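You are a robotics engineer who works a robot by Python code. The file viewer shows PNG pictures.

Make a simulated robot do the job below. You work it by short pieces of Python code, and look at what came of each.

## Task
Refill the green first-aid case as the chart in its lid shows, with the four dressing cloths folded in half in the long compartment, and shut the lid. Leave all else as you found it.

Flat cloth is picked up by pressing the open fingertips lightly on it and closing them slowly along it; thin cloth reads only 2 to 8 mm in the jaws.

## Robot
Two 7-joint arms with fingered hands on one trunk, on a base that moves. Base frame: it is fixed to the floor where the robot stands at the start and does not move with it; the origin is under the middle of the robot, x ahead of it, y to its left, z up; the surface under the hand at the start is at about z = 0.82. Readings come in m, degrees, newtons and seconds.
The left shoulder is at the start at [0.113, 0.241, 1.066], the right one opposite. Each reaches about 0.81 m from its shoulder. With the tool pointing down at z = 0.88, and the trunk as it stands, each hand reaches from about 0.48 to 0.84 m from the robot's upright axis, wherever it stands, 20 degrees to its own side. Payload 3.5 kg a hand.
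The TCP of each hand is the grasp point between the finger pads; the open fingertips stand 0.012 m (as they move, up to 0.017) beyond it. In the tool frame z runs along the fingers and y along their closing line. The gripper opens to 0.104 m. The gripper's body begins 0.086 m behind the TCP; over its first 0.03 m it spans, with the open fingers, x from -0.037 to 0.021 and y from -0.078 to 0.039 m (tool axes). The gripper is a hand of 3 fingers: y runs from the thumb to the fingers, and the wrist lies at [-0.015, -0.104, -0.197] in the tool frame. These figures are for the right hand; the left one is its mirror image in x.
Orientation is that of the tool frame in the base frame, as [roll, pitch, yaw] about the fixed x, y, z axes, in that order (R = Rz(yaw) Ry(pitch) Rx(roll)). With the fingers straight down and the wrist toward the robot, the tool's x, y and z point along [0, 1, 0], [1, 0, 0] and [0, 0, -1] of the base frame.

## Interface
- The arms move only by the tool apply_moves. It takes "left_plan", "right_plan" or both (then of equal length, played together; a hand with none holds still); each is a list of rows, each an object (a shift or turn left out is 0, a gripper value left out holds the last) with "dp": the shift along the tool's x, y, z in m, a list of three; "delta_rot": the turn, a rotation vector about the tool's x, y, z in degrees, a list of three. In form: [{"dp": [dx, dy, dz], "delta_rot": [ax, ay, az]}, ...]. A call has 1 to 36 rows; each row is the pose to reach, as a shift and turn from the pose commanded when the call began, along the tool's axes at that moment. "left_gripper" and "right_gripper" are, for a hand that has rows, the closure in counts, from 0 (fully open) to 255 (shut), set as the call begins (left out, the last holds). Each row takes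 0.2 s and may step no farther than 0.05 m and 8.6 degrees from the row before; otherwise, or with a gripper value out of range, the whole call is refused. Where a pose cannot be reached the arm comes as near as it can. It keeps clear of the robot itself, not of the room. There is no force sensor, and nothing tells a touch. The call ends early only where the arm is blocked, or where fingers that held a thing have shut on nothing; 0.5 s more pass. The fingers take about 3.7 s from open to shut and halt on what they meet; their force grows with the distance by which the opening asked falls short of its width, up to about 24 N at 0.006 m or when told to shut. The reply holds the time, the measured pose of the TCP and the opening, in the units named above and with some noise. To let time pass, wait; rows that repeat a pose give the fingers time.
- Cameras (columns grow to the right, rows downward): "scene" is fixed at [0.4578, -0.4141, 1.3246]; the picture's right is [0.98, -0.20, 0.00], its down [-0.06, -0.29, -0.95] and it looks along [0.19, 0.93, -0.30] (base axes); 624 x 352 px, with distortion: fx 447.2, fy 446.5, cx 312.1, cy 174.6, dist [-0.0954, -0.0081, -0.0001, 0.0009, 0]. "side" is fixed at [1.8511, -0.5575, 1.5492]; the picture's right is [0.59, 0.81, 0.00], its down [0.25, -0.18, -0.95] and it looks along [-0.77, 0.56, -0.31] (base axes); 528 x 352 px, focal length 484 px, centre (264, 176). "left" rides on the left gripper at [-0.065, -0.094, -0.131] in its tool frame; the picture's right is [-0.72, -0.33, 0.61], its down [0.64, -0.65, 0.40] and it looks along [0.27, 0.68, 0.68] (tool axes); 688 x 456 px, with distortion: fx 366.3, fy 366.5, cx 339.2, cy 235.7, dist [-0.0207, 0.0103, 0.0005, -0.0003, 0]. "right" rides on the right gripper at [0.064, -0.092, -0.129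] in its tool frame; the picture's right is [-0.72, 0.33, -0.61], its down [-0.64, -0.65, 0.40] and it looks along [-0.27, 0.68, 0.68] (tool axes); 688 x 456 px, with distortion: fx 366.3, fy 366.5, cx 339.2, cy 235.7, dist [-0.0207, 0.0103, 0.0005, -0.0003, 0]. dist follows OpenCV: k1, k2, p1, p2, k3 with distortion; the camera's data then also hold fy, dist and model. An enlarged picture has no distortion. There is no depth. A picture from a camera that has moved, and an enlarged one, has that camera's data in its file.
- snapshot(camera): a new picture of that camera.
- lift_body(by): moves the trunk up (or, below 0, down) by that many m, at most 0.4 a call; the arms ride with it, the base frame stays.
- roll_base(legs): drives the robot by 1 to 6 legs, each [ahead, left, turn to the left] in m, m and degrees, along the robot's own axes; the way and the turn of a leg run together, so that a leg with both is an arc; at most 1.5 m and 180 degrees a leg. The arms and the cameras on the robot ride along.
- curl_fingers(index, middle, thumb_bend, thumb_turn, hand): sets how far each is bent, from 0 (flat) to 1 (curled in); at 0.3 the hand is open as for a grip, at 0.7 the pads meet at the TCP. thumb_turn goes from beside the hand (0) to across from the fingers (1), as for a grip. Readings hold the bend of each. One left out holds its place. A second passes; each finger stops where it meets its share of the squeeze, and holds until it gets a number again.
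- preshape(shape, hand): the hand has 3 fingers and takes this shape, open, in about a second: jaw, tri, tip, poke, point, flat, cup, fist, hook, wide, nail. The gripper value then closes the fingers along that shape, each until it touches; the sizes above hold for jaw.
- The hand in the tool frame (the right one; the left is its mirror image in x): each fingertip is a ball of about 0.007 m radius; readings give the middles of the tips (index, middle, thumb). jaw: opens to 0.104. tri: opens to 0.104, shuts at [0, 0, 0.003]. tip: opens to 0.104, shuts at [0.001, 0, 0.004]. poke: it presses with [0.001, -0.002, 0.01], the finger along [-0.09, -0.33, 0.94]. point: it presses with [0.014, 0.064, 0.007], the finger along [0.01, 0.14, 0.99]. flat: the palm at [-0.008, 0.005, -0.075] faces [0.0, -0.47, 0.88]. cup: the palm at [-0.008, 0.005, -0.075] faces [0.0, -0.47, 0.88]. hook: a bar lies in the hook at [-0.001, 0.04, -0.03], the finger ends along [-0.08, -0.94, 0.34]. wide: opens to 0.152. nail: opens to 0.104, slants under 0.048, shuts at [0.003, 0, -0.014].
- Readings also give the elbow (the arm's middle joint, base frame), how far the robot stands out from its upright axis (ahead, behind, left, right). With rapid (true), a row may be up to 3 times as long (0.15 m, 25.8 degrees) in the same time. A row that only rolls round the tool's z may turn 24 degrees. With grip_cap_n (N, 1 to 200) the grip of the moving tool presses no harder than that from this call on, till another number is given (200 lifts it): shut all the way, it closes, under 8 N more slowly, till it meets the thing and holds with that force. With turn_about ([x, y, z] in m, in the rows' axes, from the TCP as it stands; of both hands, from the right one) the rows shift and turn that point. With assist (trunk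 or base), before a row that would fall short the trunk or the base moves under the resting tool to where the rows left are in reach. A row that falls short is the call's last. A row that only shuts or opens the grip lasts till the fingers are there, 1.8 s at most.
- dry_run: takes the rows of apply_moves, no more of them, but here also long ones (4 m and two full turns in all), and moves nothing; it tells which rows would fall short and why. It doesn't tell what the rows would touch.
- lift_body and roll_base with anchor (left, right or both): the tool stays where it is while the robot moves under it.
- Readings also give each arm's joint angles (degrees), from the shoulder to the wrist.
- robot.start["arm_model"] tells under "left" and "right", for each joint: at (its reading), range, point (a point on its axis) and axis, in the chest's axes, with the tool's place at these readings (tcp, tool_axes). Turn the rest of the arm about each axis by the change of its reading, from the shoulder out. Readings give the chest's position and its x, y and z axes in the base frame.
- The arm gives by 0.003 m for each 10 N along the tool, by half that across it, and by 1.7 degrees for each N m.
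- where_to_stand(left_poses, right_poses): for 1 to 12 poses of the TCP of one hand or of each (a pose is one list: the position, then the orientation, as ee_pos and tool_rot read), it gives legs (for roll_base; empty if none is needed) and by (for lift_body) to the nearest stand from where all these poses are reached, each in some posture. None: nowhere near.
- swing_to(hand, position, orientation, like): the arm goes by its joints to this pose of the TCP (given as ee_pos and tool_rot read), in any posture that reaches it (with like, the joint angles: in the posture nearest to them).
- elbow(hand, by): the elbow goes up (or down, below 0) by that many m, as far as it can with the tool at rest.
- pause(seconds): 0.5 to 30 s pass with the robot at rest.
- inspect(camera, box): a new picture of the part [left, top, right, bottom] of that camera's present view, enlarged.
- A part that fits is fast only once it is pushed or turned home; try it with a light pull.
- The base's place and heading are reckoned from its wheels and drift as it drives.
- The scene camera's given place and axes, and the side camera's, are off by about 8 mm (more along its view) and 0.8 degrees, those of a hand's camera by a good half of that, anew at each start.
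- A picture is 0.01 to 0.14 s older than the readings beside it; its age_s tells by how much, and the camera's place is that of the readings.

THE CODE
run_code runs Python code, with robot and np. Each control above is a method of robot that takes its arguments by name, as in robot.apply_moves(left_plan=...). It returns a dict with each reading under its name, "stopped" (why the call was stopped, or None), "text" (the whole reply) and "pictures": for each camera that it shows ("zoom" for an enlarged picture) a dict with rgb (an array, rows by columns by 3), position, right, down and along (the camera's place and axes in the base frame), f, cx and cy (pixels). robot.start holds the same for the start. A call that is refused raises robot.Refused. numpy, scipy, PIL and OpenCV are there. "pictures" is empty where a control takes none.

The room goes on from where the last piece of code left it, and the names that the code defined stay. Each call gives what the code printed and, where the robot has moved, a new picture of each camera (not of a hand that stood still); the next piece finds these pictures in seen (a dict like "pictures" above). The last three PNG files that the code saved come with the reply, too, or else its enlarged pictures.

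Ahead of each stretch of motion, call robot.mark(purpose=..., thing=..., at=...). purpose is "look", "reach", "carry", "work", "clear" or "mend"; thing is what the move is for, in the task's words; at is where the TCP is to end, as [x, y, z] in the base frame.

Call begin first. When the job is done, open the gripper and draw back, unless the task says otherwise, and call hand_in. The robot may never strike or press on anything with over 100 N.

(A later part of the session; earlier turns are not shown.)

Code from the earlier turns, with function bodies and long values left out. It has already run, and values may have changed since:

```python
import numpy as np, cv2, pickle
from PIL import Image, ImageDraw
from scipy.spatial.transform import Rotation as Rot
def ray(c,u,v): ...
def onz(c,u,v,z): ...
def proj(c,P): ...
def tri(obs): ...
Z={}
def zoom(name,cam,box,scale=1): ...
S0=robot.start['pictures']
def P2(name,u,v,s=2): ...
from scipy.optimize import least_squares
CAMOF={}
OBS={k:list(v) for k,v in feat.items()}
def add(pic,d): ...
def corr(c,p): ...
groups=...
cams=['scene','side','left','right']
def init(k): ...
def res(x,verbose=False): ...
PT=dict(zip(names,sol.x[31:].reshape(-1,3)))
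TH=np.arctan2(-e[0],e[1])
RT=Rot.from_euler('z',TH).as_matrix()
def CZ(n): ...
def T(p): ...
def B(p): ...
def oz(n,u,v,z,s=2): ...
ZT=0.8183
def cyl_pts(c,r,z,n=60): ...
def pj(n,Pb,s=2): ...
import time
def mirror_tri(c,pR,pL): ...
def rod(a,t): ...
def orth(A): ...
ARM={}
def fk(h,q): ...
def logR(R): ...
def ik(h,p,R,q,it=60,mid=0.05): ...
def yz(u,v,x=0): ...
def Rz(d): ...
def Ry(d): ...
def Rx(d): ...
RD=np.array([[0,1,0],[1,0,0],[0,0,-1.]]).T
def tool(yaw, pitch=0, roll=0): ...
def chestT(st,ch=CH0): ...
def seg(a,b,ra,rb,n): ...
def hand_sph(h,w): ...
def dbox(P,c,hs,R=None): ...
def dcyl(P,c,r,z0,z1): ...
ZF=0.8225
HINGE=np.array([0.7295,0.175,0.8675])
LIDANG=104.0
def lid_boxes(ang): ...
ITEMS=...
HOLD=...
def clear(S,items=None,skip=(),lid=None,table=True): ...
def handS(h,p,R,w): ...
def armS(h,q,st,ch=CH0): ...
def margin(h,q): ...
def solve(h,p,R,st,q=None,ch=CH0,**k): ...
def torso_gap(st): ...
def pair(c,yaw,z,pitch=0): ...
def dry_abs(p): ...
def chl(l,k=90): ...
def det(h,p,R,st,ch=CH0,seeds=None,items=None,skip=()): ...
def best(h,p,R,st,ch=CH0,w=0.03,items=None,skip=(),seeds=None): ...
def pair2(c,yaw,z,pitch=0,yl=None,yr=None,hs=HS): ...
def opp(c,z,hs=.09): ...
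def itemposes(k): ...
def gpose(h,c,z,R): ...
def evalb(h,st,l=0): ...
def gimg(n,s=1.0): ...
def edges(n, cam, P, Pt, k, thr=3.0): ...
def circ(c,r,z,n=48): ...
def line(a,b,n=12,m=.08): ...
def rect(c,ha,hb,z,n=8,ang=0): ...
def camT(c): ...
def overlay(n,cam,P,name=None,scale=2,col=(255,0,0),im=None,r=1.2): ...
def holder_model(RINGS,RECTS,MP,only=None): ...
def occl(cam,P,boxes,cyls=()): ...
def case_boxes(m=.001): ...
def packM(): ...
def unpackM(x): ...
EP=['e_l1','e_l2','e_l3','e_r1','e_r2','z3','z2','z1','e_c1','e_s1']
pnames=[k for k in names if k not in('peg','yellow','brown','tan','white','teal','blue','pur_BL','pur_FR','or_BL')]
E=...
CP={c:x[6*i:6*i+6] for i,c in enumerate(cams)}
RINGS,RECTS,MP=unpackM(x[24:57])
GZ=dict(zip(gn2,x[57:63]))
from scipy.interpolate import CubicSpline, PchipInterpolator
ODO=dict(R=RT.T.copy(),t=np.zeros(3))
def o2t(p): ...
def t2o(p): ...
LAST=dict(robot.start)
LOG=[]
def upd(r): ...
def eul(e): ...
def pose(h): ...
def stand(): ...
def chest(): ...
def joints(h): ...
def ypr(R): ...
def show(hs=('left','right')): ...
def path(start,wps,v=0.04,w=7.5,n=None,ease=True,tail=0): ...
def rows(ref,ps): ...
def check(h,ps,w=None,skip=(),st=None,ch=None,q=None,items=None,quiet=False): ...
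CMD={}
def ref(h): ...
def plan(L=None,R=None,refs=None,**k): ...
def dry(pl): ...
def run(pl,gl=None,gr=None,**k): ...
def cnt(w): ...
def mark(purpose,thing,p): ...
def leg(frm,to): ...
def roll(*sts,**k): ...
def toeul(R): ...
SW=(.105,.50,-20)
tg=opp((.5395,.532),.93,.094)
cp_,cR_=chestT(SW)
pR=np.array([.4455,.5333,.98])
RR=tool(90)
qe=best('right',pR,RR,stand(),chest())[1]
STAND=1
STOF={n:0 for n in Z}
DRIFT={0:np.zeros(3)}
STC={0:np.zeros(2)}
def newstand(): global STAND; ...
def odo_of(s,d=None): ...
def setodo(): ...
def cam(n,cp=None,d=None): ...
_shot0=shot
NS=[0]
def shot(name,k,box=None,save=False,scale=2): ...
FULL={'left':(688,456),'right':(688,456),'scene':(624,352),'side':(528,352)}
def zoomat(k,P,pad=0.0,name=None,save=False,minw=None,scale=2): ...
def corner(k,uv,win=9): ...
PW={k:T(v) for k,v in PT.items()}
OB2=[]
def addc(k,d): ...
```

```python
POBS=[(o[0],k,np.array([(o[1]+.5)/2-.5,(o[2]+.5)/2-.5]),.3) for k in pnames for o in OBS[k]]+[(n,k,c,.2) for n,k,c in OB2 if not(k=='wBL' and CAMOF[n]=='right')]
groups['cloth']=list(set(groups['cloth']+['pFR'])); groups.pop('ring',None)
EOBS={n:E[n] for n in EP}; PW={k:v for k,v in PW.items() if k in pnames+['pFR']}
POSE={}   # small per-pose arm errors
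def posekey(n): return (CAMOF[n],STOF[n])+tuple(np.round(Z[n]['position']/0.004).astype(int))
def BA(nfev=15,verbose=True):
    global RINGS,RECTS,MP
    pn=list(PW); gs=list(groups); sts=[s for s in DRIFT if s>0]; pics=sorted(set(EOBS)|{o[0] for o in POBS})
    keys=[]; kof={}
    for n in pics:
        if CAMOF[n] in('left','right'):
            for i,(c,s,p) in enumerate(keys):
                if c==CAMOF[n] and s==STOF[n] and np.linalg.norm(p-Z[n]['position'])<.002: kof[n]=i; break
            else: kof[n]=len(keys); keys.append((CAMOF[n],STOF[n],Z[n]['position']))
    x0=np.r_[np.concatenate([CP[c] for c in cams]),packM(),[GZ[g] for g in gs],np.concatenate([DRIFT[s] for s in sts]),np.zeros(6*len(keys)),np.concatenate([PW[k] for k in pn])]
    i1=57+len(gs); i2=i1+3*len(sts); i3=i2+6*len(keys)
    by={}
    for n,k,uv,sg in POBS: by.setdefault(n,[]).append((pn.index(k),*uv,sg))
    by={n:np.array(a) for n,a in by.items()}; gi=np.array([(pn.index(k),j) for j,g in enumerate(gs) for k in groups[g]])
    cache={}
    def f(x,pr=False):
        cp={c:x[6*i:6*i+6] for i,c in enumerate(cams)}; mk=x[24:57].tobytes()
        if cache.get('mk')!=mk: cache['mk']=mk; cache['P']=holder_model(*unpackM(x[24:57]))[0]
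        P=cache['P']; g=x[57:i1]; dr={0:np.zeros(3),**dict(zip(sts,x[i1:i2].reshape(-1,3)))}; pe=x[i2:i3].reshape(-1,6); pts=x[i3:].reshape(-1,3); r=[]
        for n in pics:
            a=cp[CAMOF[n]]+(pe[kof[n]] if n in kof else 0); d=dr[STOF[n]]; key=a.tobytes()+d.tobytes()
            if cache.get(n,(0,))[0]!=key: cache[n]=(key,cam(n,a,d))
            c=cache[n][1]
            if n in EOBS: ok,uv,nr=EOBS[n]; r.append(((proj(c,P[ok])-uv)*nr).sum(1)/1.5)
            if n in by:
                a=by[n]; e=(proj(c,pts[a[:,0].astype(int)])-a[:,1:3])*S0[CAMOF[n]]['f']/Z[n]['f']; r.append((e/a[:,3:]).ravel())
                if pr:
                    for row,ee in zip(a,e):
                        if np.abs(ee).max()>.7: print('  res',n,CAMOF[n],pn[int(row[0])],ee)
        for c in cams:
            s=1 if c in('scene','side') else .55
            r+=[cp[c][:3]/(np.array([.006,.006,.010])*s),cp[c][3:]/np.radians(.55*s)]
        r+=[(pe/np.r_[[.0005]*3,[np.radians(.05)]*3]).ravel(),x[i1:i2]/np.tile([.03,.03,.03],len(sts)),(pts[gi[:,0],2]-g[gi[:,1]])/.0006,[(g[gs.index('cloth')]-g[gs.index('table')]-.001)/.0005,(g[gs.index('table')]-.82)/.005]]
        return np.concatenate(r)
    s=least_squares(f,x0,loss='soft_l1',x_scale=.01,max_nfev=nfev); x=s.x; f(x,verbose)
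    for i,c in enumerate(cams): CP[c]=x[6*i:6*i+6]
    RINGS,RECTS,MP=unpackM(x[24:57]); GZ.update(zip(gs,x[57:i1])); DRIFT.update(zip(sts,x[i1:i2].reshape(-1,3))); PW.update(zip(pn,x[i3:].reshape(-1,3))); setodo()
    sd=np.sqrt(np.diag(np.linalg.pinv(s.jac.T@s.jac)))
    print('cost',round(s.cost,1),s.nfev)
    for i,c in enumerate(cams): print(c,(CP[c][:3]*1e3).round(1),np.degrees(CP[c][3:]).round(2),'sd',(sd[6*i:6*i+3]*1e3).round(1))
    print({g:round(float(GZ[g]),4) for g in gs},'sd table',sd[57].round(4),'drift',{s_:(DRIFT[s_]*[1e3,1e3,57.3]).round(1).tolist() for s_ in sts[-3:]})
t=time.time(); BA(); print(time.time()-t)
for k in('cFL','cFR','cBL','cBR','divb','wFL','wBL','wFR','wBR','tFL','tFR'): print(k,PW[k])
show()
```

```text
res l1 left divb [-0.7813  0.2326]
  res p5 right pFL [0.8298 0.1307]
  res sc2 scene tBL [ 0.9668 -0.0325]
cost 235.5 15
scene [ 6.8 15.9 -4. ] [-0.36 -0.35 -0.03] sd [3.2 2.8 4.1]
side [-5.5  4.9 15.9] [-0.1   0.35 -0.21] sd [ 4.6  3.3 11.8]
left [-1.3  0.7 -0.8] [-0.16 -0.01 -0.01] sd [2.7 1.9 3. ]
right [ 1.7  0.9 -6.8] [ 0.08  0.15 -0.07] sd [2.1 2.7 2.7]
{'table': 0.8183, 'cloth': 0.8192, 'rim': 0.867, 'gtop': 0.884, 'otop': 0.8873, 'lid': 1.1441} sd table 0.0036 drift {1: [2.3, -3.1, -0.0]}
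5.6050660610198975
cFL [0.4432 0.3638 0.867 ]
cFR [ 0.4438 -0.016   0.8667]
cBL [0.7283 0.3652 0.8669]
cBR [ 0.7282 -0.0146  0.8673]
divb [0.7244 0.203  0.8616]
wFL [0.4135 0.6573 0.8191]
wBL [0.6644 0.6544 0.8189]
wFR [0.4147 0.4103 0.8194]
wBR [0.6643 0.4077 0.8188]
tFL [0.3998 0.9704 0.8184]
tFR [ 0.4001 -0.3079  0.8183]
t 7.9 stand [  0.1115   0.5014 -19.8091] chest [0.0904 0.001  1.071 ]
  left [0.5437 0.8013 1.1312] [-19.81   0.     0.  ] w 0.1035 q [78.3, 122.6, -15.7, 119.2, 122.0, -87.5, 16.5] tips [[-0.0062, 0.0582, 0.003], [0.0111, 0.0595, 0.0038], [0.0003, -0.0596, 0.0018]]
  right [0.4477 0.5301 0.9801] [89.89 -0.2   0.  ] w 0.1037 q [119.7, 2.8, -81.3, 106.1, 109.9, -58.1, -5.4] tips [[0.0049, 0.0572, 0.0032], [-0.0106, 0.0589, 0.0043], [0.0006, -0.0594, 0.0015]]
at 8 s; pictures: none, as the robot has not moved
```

```python
class Sol: pass
def gn(f,x0,it=8,h=1e-6,c=1.5):
    x=np.array(x0,float); cost=lambda r:np.sum(c*c*np.log1p((r/c)**2))/2; r=f(x)
    for k in range(it):
        J=np.empty((len(r),len(x)))
        for i in range(len(x)):
            y=x.copy(); y[i]+=h; J[:,i]=(f(y)-r)/h
        dx=np.zeros(len(x))
        for _ in range(8):
            w=1/(1+((r+J@dx)/(c*(3 if k==0 else 1)))**2); H=(J.T*w)@J; dx=-np.linalg.solve(H+1e-3*np.eye(len(x)),(J.T*w)@r)
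        x=x+dx; r=f(x)
        if np.abs(dx).max()<2e-5: break
    s=Sol(); s.x=x; s.fun=r; s.cost=cost(r); s.nfev=k+1; s.jac=J*np.sqrt(w)[:,None]; return s
_ls=least_squares
least_squares=lambda f,x0,max_nfev=8,**k: gn(f,x0,min(max_nfev,8))
t=time.time(); BA(); print(time.time()-t)
for k in('cFL','cFR','cBL','cBR','divb','wFL','wBL','wFR','wBR','tFL','tFR'): print(k,PW[k])
show()
```

```text
res l1 left divb [-0.768   0.2163]
  res sc2 scene tBL [ 1.0306 -0.06  ]
cost 201.1 3
scene [  3.   14.8 -11. ] [-0.35 -0.35 -0.02] sd [1.6 2.5 2.4]
side [-9.9  2.3  8.6] [-0.1   0.38 -0.22] sd [3.5 2.7 6.8]
left [-1.2  2.7 -7.3] [-0.15  0.01  0.02] sd [2.  1.6 2. ]
right [  3.    2.8 -12. ] [ 0.1   0.08 -0.05] sd [1.7 1.3 2. ]
{'table': 0.8188, 'cloth': 0.8197, 'rim': 0.8678, 'gtop': 0.885, 'otop': 0.8882, 'lid': 1.1465} sd table 0.0029 drift {1: [1.1, -2.7, 0.2]}
2.0954999923706055
cFL [0.4373 0.3652 0.8679]
cFR [ 0.438  -0.0167  0.8675]
cBL [0.7242 0.3667 0.8676]
cBR [ 0.724  -0.0153  0.868 ]
divb [0.7201 0.2034 0.8625]
wFL [0.4085 0.6596 0.8198]
wBL [0.6598 0.6572 0.8195]
wFR [0.4089 0.4121 0.8198]
wBR [0.6599 0.4091 0.8197]
tFL [0.3939 0.9768 0.8188]
tFR [ 0.3941 -0.3104  0.8188]
t 7.9 stand [  0.1103   0.5018 -19.5878] chest [0.0904 0.001  1.071 ]
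  left [0.5413 0.8034 1.1312] [-19.59   0.     0.  ] w 0.1035 q [78.3, 122.6, -15.7, 119.2, 122.0, -87.5, 16.5] tips [[-0.0062, 0.0582, 0.003], [0.0111, 0.0595, 0.0038], [0.0003, -0.0596, 0.0018]]
  right [0.4465 0.5318 0.9801] [90.11 -0.2   0.  ] w 0.1037 q [119.7, 2.8, -81.3, 106.1, 109.9, -58.1, -5.4] tips [[0.0049, 0.0572, 0.0032], [-0.0106, 0.0589, 0.0043], [0.0006, -0.0594, 0.0015]]
at 8 s; pictures: none, as the robot has not moved
```

```python
def tipsT(h):
    p,R=pose(h); return np.array(LAST[h+'_fingertips'])@R.T+p
def draw_tips(h,n,name,alt=True):
    im=Image.fromarray(Z[n]['rgb']); im=im.resize((im.width*2,im.height*2),Image.LANCZOS); d=ImageDraw.Draw(im)
    for cp,col in ([(np.zeros(6),(0,255,255))] if alt else [])+[(CP[CAMOF[n]],(255,0,0))]:
        c=cam(n,cp)
        for t_ in tipsT(h):
            u,v=(proj(c,t_)[0]+.5)*2-.5; r=2*c['f']*.007/((t_-c['position'])@c['along']); d.ellipse([u-r,v-r,u+r,v+r],outline=col,width=2)
    im.save(name)
n=shot(None,'right',[120,170,550,455]); draw_tips('right',n,'a.png')
n=shot(None,'left',[138,170,568,455]); draw_tips('left',n,'b.png')
```

```text
at 8 s; pictures: a.png, b.png
```

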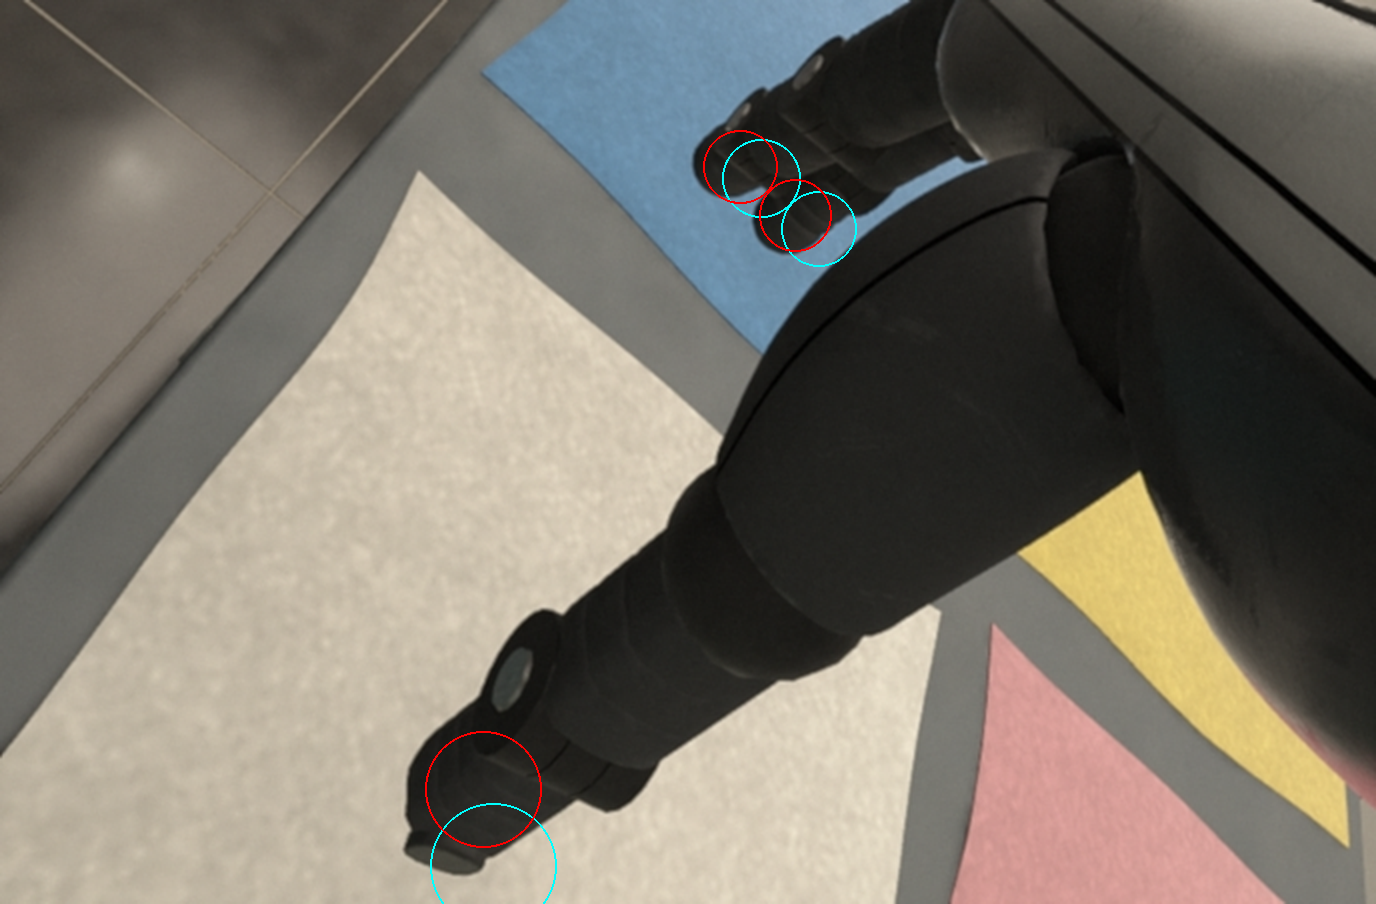

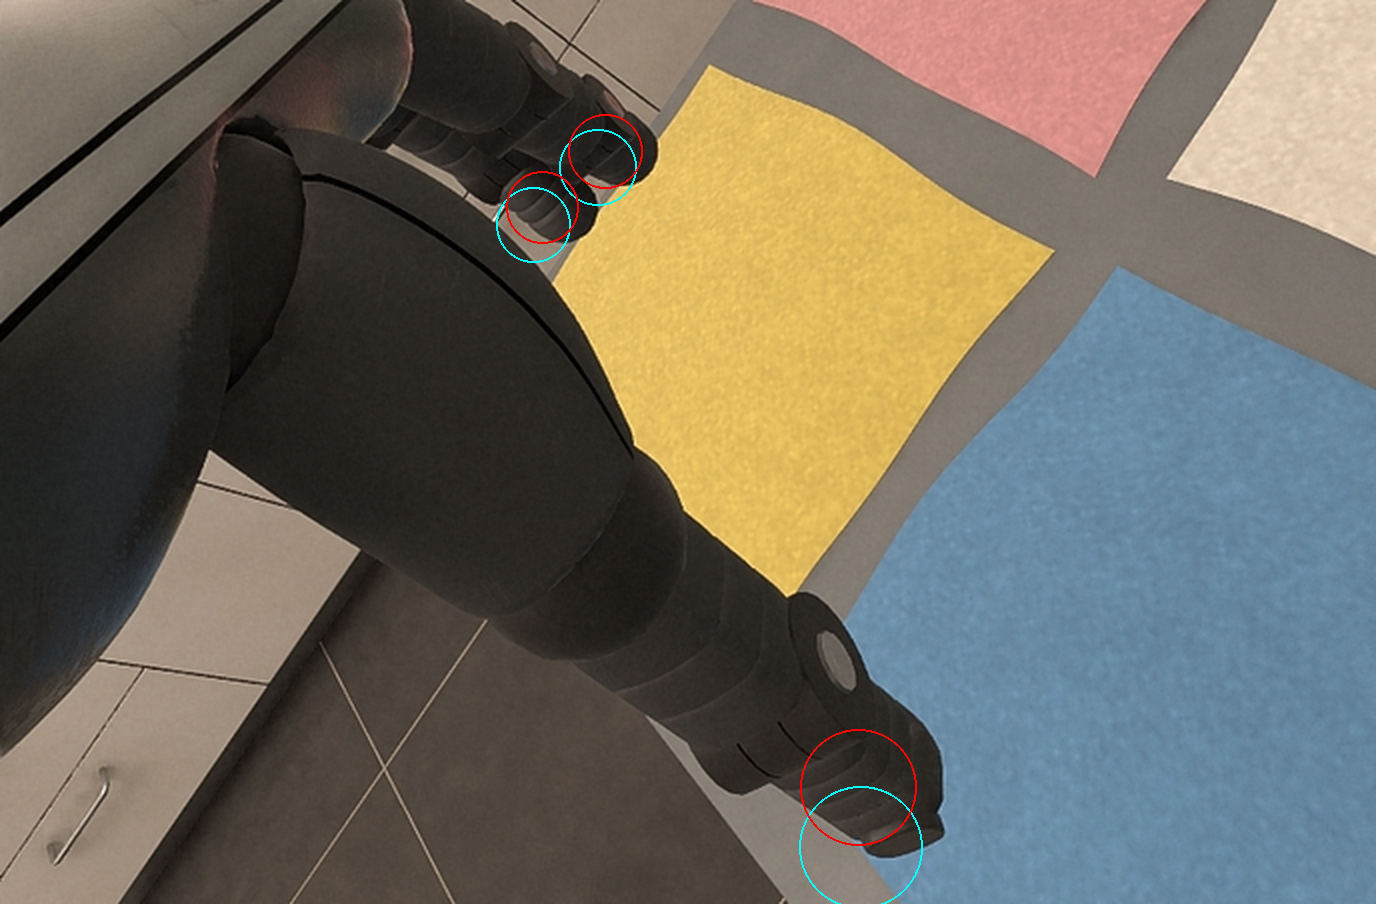

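```python
def setworld():
    global ZT,ZF,ZR,CA0,CA1,CB0,CB1,BD,HINGE,TA0,TA1,TB0,TB1
    ZT=GZ['table']; ZF=ZT+.0042; ZR=GZ['rim']
    CA0=(PW['cFL'][0]+PW['cFR'][0])/2; CA1=(PW['cBL'][0]+PW['cBR'][0])/2; CB0=(PW['cFR'][1]+PW['cBR'][1])/2; CB1=(PW['cFL'][1]+PW['cBL'][1])/2; BD=PW['divb'][1]+.001
    HINGE=np.array([CA1+.001,(CB0+CB1)/2,ZR+.0005])
    TA0=(PW['tFL'][0]+PW['tFR'][0])/2; TA1=(PW['tBL'][0]+PW['tBR'][0])/2; TB0=(PW['tFR'][1]+PW['tBR'][1])/2; TB1=(PW['tFL'][1]+PW['tBL'][1])/2
    for k in RINGS: HOLD[k]=tuple(RINGS[k][:2])
    for k in RECTS: HOLD[k]=tuple(RECTS[k][:2])
    HOLD['flaster']=tuple(MP['peg'][:2])
def wall_boxes():
    zc=(ZT+ZR)/2; hz=(ZR-ZT)/2; am=(CA0+CA1)/2; bm=(CB0+CB1)/2; ha=(CA1-CA0)/2; hb=(CB1-CB0)/2
    return [(np.array(c),np.array(hs),np.eye(3)) for c,hs in(([CA0+.002,bm,zc],[.002,hb,hz]),([CA1-.002,bm,zc],[.002,hb,hz]),([am,CB0+.002,zc],[ha,.002,hz]),([am,CB1-.002,zc],[ha,.002,hz]),([am,BD,zc-.003],[ha,.002,hz-.003]))]
def case_boxes(m=.001): return [(c,hs+m,R) for c,hs,R in wall_boxes()+lid_boxes(LIDANG)]
def clear(S,items=None,skip=(),lid=None,table=True):
    P=S[:,:3]; r=S[:,3]; D={}
    if 'table' not in skip: D['table']=dbox(P,np.array([(TA0+TA1)/2,(TB0+TB1)/2,ZT-.05]),np.array([(TA1-TA0)/2,(TB1-TB0)/2,.05]))
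    if 'case' not in skip: D['case']=np.min([dbox(P,c,hs) for c,hs,_ in wall_boxes()],0)
    if 'lid' not in skip: D['lid']=np.min([dbox(P,*b) for b in lid_boxes(LIDANG if lid is None else lid)],0)
    for k,v in (ITEMS if items is None else items).items():
        if k in skip: continue
        if v[0]=='c': D[k]=dcyl(P,v[1],v[2],v[4],v[4]+v[3])
        else: D[k]=dbox(P,np.r_[v[1],v[4]+v[3]/2],np.r_[v[2],v[3]/2],Rz(v[5]))
    k=min(D,key=lambda k:(D[k]-r).min()); return round(float((D[k]-r).min()),4),k
def torso_gap(st):
    c=np.array([[.115,.14],[.115,-.14],[-.05,.14],[-.05,-.14],[.125,0]]); P=c@Rz(st[2])[:2,:2].T+np.array(st[:2])
    g=(dbox(np.c_[P,np.full(5,.8)],np.array([(TA0+TA1)/2,(TB0+TB1)/2,.8]),np.array([(TA1-TA0)/2,(TB1-TB0)/2,.05]))-.05).min()
    legs=np.array([[a,b] for a in(TA0+.045,TA1-.045) for b in(TB0+.045,TB1-.045)])
    return round(min(g,(np.linalg.norm(legs-np.array(st[:2]),axis=1)-.25-.03).min()),3)
setworld()
for k in ITEMS: ITEMS[k][1]=(ITEMS[k][1][0]-.004,ITEMS[k][1][1]*1.005); ITEMS[k][4]=ZT
def pinchpts(c,inF=.030,inB=.032):
    f=(PW[c+'FL']+PW[c+'FR'])/2; b=(PW[c+'BL']+PW[c+'BR'])/2; d=(b-f)/np.linalg.norm(b-f)
    return (b-d*(inB+.002))[:2],(f+d*(inF-.002))[:2],np.degrees(np.arctan2(d[1],d[0]))
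pl_,pr_,ang=pinchpts('w'); print(pl_,pr_,ang)
pl=plan(L=[(np.r_[pl_+[-.01,.04],.96],tool(-80)),(np.r_[pl_,.865],tool(-90+ang))],R=[(np.r_[pr_,.865],tool(90+ang))])
for h in pl: check(h,pl[h][1])
dry(pl)
mark('reach','white dressing cloth',np.r_[(pl_+pr_)/2,.83])
run(pl,cnt(.046),cnt(.046)); show()
```

```text
[0.6259 0.5335] [0.4367 0.5355] -0.6150458793501627
  left: n=13 ikerr=0.0000 margin=(19, 5) hand=(0.0346, 'table', 12) arm=(0.2015, 'table', 12) self=(0.096, 12) qend=[-34. 125.  37. 117. 128. -33. -39.]
  right: n=13 ikerr=0.0000 margin=(25, 11) hand=(0.0346, 'table', 12) arm=(0.1506, 'case', 12) self=(0.014, 0) qend=[107.   2. -92. 112.  90. -50.   1.]
  dry: every row is in reach
  left at [0.6259 0.5335 0.8646] [-90.59   0.    -0.1 ] err mm [ 0.   0.  -0.4] w 0.0471
  right at [0.4364 0.5366 0.8646] [89.61  0.1  -0.2 ] err mm [-0.3  1.1 -0.4] w 0.0458
t 10.9 stand [  0.1103   0.5018 -19.5878] chest [0.0904 0.0012 1.0711]
  left [0.6259 0.5335 0.8646] [-90.59   0.    -0.1 ] w 0.0471 q [-32.6, 125.5, 35.5, 117.1, 129.9, -32.4, -40.8] tips [[-0.006, 0.03, 0.0039], [0.012, 0.029, 0.0044], [0.0001, -0.0305, 0.0027]]
  right [0.4364 0.5366 0.8646] [89.61  0.1  -0.2 ] w 0.0458 q [109.6, 2.2, -94.3, 112.5, 91.7, -47.3, 1.1] tips [[0.0063, 0.0299, 0.0045], [-0.0116, 0.0294, 0.0042], [0.0, -0.0307, 0.0033]]
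at 11 s; pictures: scene, right, left, side
```

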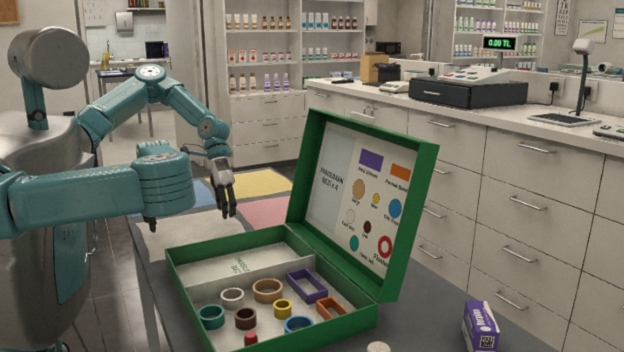

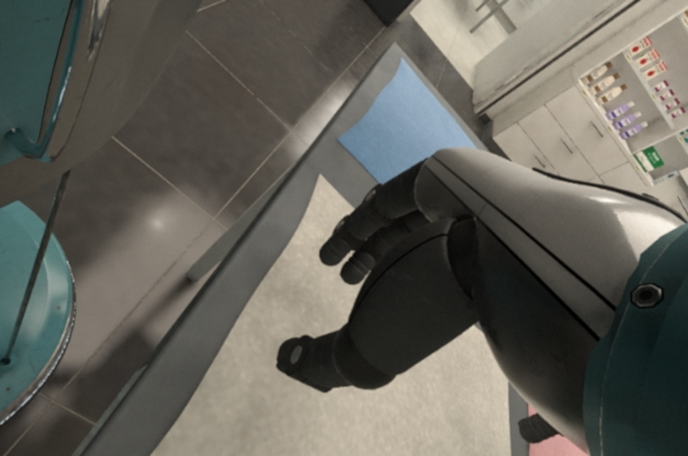

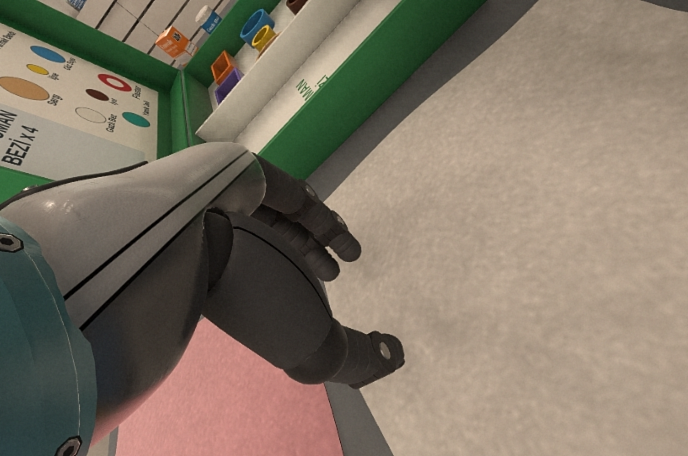

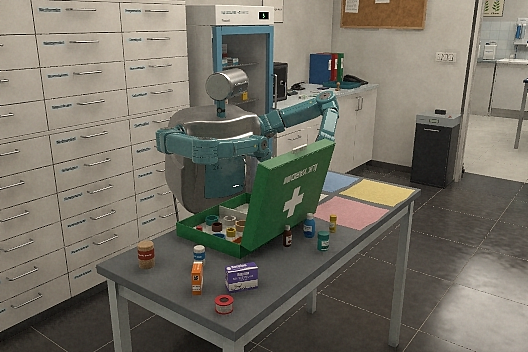

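```python
def addpts(k,ks,maxmv=9,sg=.2,win=7):
    f=shot('full_'+k,k)
    for nm in ks:
        uv=proj(cam(f),PW[nm])[0]; W,H=FULL[k]
        if not(8<uv[0]<W-8 and 8<uv[1]<H-8): print(nm,'out'); continue
        n,c,mv=corner(k,uv,win); print(k,nm,uv.round(0),'moved',round(mv,1),((onz(cam(n),*c,PW[nm][2])-PW[nm])*1e3).round(1))
        if mv<maxmv: POBS.append((n,nm,c,sg))
def addedges(k,only=None,kk=5,cyls=(),name=None,hand=None):
    P,Pt=holder_model(RINGS,RECTS,MP); Q=holder_model(RINGS,RECTS,MP,only)[0]; f=shot('full_'+k,k); uv=proj(cam(f),Q); W,H=FULL[k]
    ins=(uv[:,0]>0)&(uv[:,0]<W)&(uv[:,1]>0)&(uv[:,1]<H)&(((Q-cam(f)['position'])@cam(f)['along'])>.03)
    n=zoomat(k,Q[ins],6); c=cam(n); ok,uv,nr=edges(n,c,P,Pt,kk); ok&=occl(c,P,case_boxes(),cyls)
    ok&=(np.abs(P[:,None,:]-Q[None]).sum(2).min(1)<1e-9)
    if hand is not None: ok&=~hidden(c,P,hand)
    e=((proj(c,P[ok])-uv[ok])*nr[ok]).sum(1); print(n,k,ok.sum(),'med|e| px',np.median(np.abs(e)).round(2))
    EOBS[n]=(ok,uv[ok],nr[ok])
    if name: overlay(n,c,P[ok],name)
    return n
def hidden(c,P,h,m=.004):
    S=handS(h,*pose(h),LAST[h+'_grip_width'])[:-5]; o=c['position']; D=P-o; L=np.linalg.norm(D,axis=1); D/=L[:,None]; V=S[:,:3]-o
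    t=D@V.T; d=np.sqrt(np.maximum((V**2).sum(1)[None]-t**2,0)); return ((d<S[:,3]+m)&(t>0)&(t<L[:,None])).any(1)
addpts('right',['wFL','bFR','bFL']); addpts('left',['divb'],win=4)
addedges('left',['blue','yellow','orange'],name='c.png')
BA()
zoomat('scene',tipsT('left'),25,'a',True); n=shot(None,'right',[230,170,470,410]); draw_tips('right',n,'b.png',False)
```

```text
right wFL [321. 173.] moved 5.5 [-0.6 -1.6  0. ]
right bFR [338. 139.] moved 4.7 [-0.7 -1.6  0. ]
right bFL [402.  56.] moved 2.0 [-0.5 -1.7  0. ]
left divb [193. 133.] moved 8.1 [-2.8  6.9  0. ]
p22 left 137 med|e| px 2.89
  res p21 left divb [-1.1788  0.001 ]
  res sc2 scene tBL [ 1.0282 -0.0779]
cost 279.5 8
scene [  4.   14.6 -11.6] [-0.37 -0.32 -0.02] sd [1.3 2.5 1.7]
side [-9.1  3.2  5.7] [-0.09  0.4  -0.21] sd [3.2 2.7 4. ]
left [-1.4  3.1 -6.1] [-0.09 -0.04  0.06] sd [1.7 1.3 1.9]
right [  3.3   2.  -11.4] [ 0.08  0.11 -0.04] sd [1.7 1.2 1.9]
{'table': 0.8183, 'cloth': 0.8191, 'rim': 0.8673, 'gtop': 0.8845, 'otop': 0.8877, 'lid': 1.1464} sd table 0.0026 drift {1: [2.4, -3.7, 0.2]}
at 11 s; pictures: c.png, a.png, b.png
```

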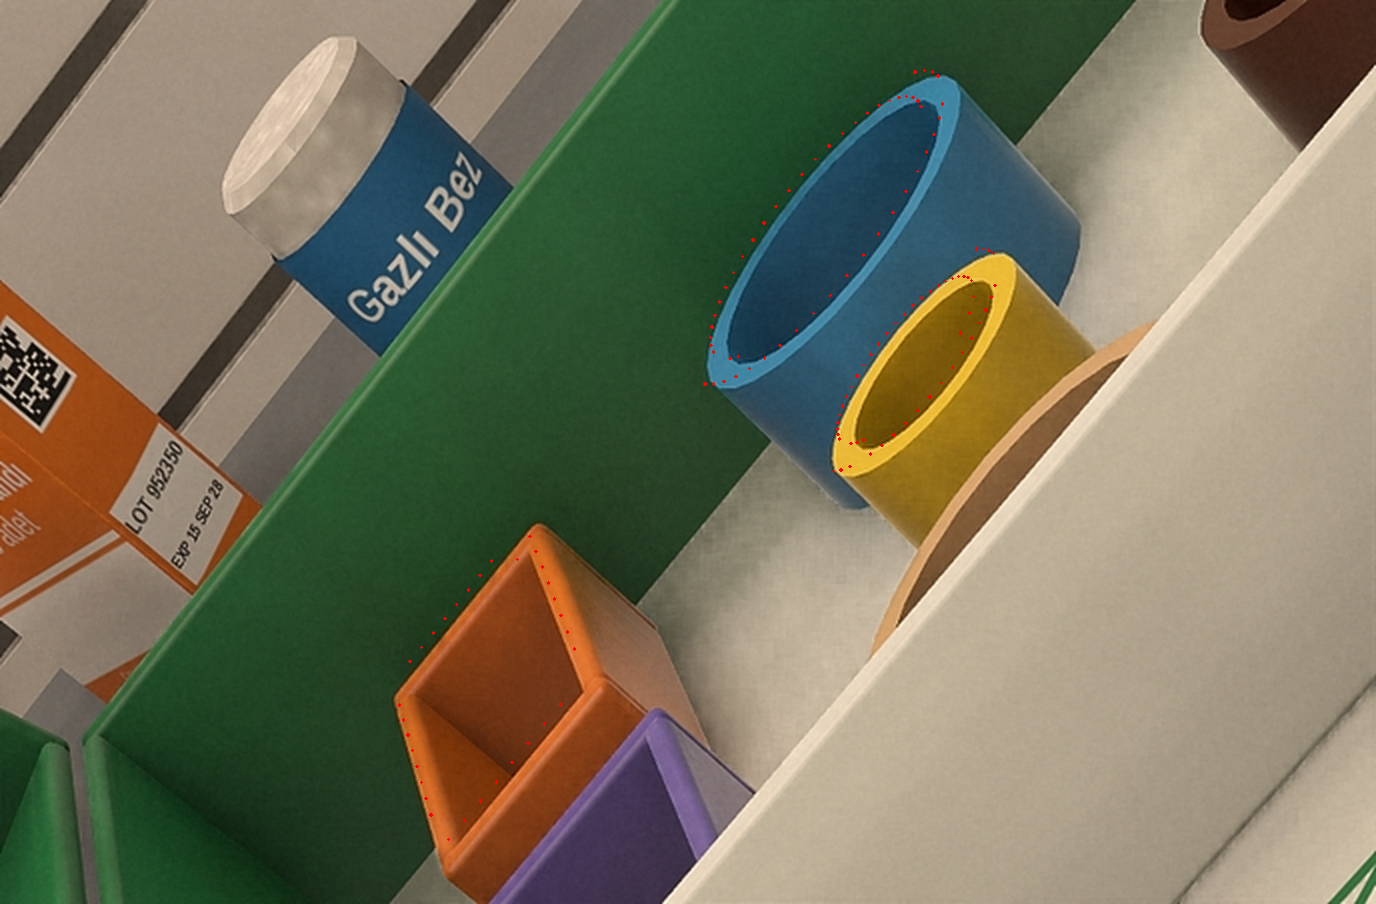

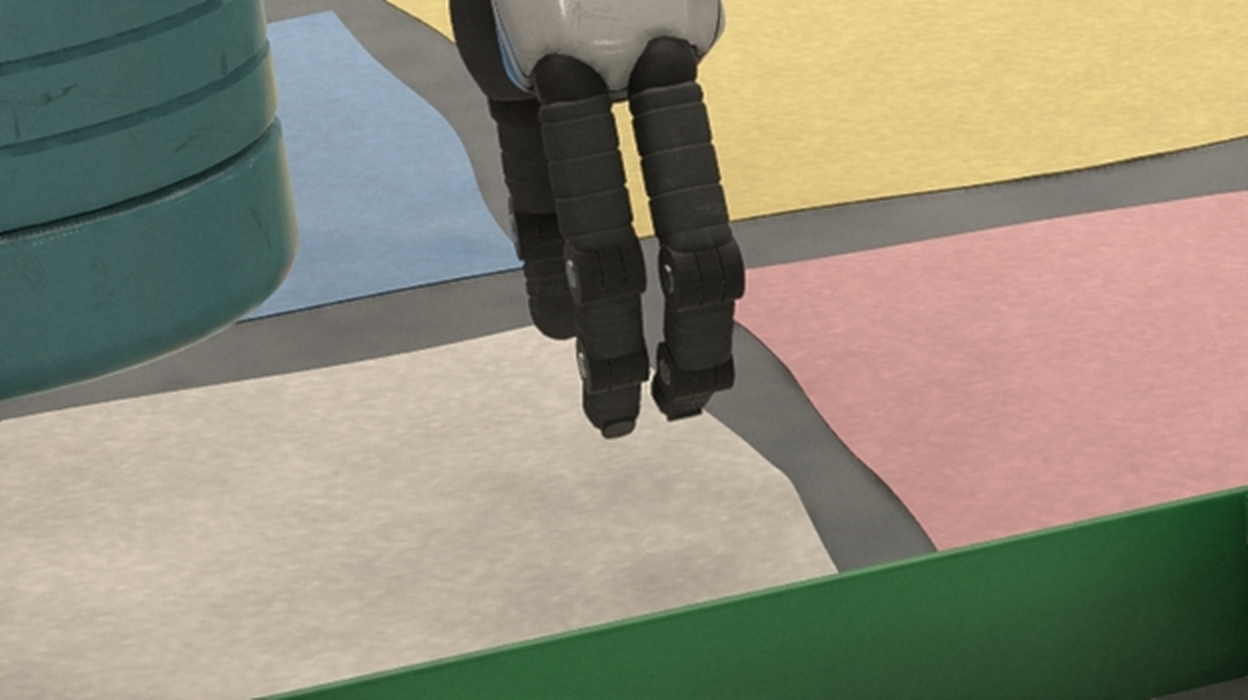

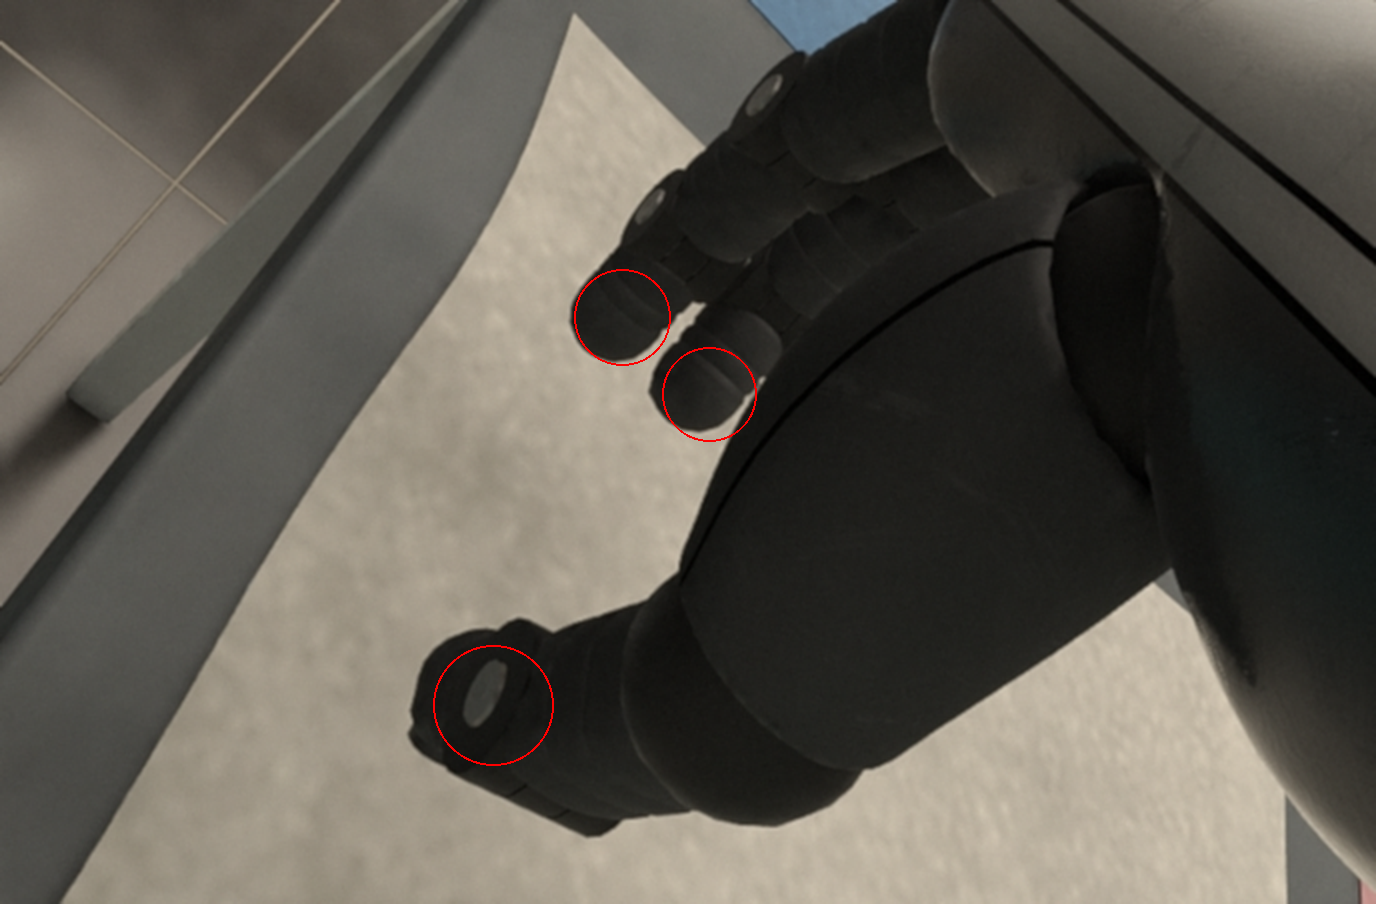

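```python
def redo_edges(n,kk=5):
    P,Pt=holder_model(RINGS,RECTS,MP); ok0=EOBS[n][0]; ok,uv,nr=edges(n,cam(n),P,Pt,kk); ok&=ok0; EOBS[n]=(ok,uv[ok],nr[ok])
POBS=[o for o in POBS if o[0]!='p21']; EOBS.pop('p22'); BA(verbose=False); setworld()
pl_,pr_,ang=pinchpts('w'); print(pl_,pr_,ang)
pl=plan(L=[(np.r_[pl_,.8315],tool(-90+ang))],R=[(np.r_[pr_,.8315],tool(90+ang))],v=.012)
run(pl); show()
```

```text
cost 202.1 3
scene [  3.6  15.  -12.2] [-0.35 -0.36 -0.02] sd [1.4 2.5 1.9]
side [-9.   2.7  4.9] [-0.1   0.38 -0.22] sd [3.4 2.8 5.2]
left [-1.7  3.1 -7.5] [-0.16  0.02  0.02] sd [1.9 1.5 2. ]
right [  3.4   2.6 -12.1] [ 0.08  0.04 -0.07] sd [1.7 1.3 2. ]
{'table': 0.8179, 'cloth': 0.8188, 'rim': 0.867, 'gtop': 0.8842, 'otop': 0.8874, 'lid': 1.1464} sd table 0.0028 drift {1: [1.3, -1.4, 0.2]}
[0.6265 0.5348] [0.4367 0.5369] -0.6301967511316121
  left at [0.6266 0.5349 0.8323] [-90.5   0.   -0.1] err mm [0.  0.  0.8] w 0.0471
  right at [0.4368 0.5372 0.8319] [89.   0.4  0.2] err mm [0.1 0.2 0.4] w 0.0458
t 12.2 stand [  0.1105   0.5031 -19.5961] chest [0.09   0.001  1.0717]
  left [0.6266 0.5349 0.8323] [-90.5   0.   -0.1] w 0.0471 q [-37.8, 126.3, 34.8, 116.5, 127.8, -27.9, -42.1] tips [[-0.006, 0.03, 0.0039], [0.0115, 0.0294, 0.003], [0.0001, -0.0305, 0.0027]]
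  right [0.4368 0.5372 0.8319] [89.   0.4  0.2] w 0.0458 q [106.6, 2.0, -98.6, 112.0, 87.4, -44.1, 1.8] tips [[0.0063, 0.0299, 0.0045], [-0.0116, 0.0294, 0.0042], [0.0, -0.0307, 0.0033]]
at 12 s; pictures: scene, right, left, side
```

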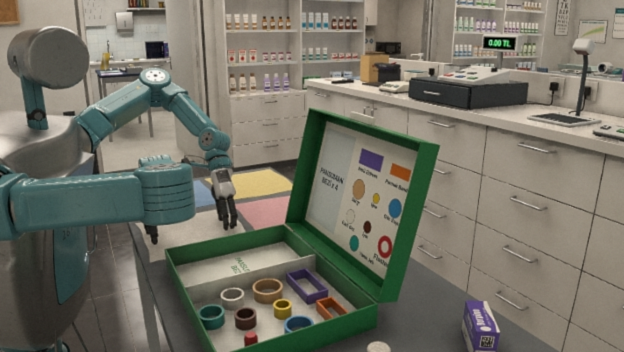

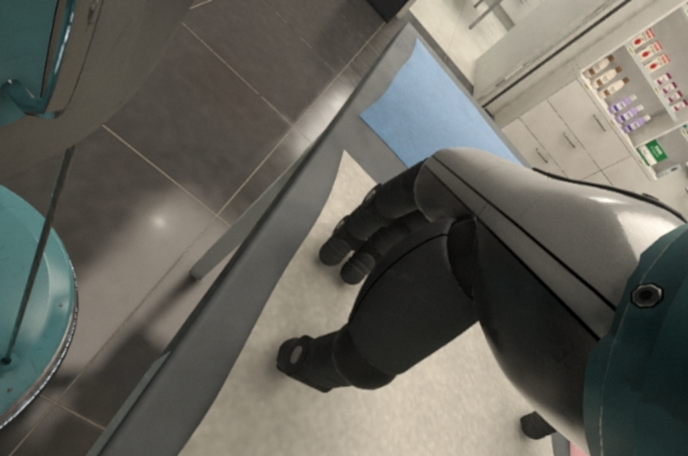

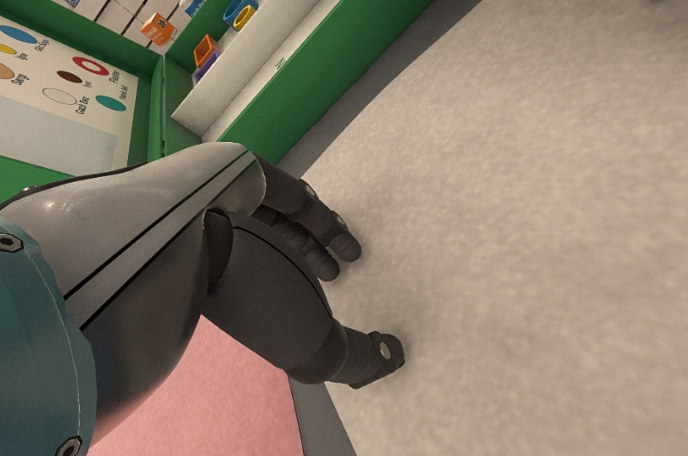

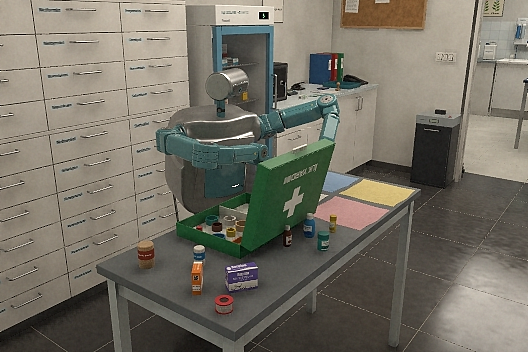

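```python
mark('work','white dressing cloth',np.r_[(pl_+pr_)/2,.829])
def rel(h,d): p,R=CMD[h]; return (p+np.array(d,float),R)
run(plan(L=[rel('left',[0,0,-.0025])],R=[rel('right',[0,0,-.0025])],refs=CMD,n=2)); show()
run(plan(L=[rel('left',[0,0,0])],R=[rel('right',[0,0,0])],refs=CMD,n=9),255,255); show()
zoomat('scene',np.r_[tipsT('left'),tipsT('right')],40,'a',True); shot('b','right',[150,130,520,456],True); shot('c','left',[200,150,560,456],True)
```

```text
left at [0.6265 0.5341 0.8325] [-90.5   0.3   0. ] err mm [ 0.  -0.7  3.5] w 0.0455
  right at [0.4367 0.5372 0.8317] [89.   0.3  0.1] err mm [-0.   0.3  2.7] w 0.0465
t 13.1 stand [  0.1105   0.5031 -19.5961] chest [0.0896 0.0008 1.0718]
  left [0.6265 0.5341 0.8325] [-90.5   0.3   0. ] w 0.0455 q [-38.0, 126.1, 35.0, 116.5, 127.9, -27.8, -42.3] tips [[-0.0061, 0.0291, 0.0035], [0.0119, 0.0299, 0.0041], [0.0008, -0.0323, 0.0028]]
  right [0.4367 0.5372 0.8317] [89.   0.3  0.1] w 0.0465 q [106.6, 2.0, -98.6, 111.9, 87.3, -44.2, 1.8] tips [[0.0063, 0.0299, 0.0045], [-0.0116, 0.0294, 0.0042], [0.0, -0.0307, 0.0033]]
STOPPED: stopped in row 7 (left hand): the held thing left the tool; the commanded pose is now the measured one
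  left at [0.6264 0.5331 0.8333] [-90.4   0.4   0. ] err mm [-0.1 -1.7  4.3] w 0.0
  right at [0.4371 0.5375 0.8331] [89.1  0.2  0.1] err mm [0.4 0.6 4.1] w 0.0051
t 18.1 stand [  0.1067   0.5043 -19.7961] chest [0.0941 0.0014 1.0715]
  left [0.6264 0.5331 0.8333] [-90.4   0.4   0. ] w 0.0 q [-37.8, 126.2, 35.0, 116.7, 127.8, -27.6, -42.0] tips [[-0.0085, 0.0103, 0.0027], [0.0115, -0.007, -0.0002], [0.0009, 0.0118, -0.0009]]
  right [0.4371 0.5375 0.8331] [89.1  0.2  0.1] w 0.0051 q [106.8, 1.9, -98.4, 111.9, 87.5, -44.5, 1.8] tips [[0.0061, 0.0072, 0.0019], [-0.0103, -0.0024, 0.0033], [0.002, -0.0078, 0.0004]]
at 19 s; pictures: scene, right, left, side, a.png, b.png, c.png
```

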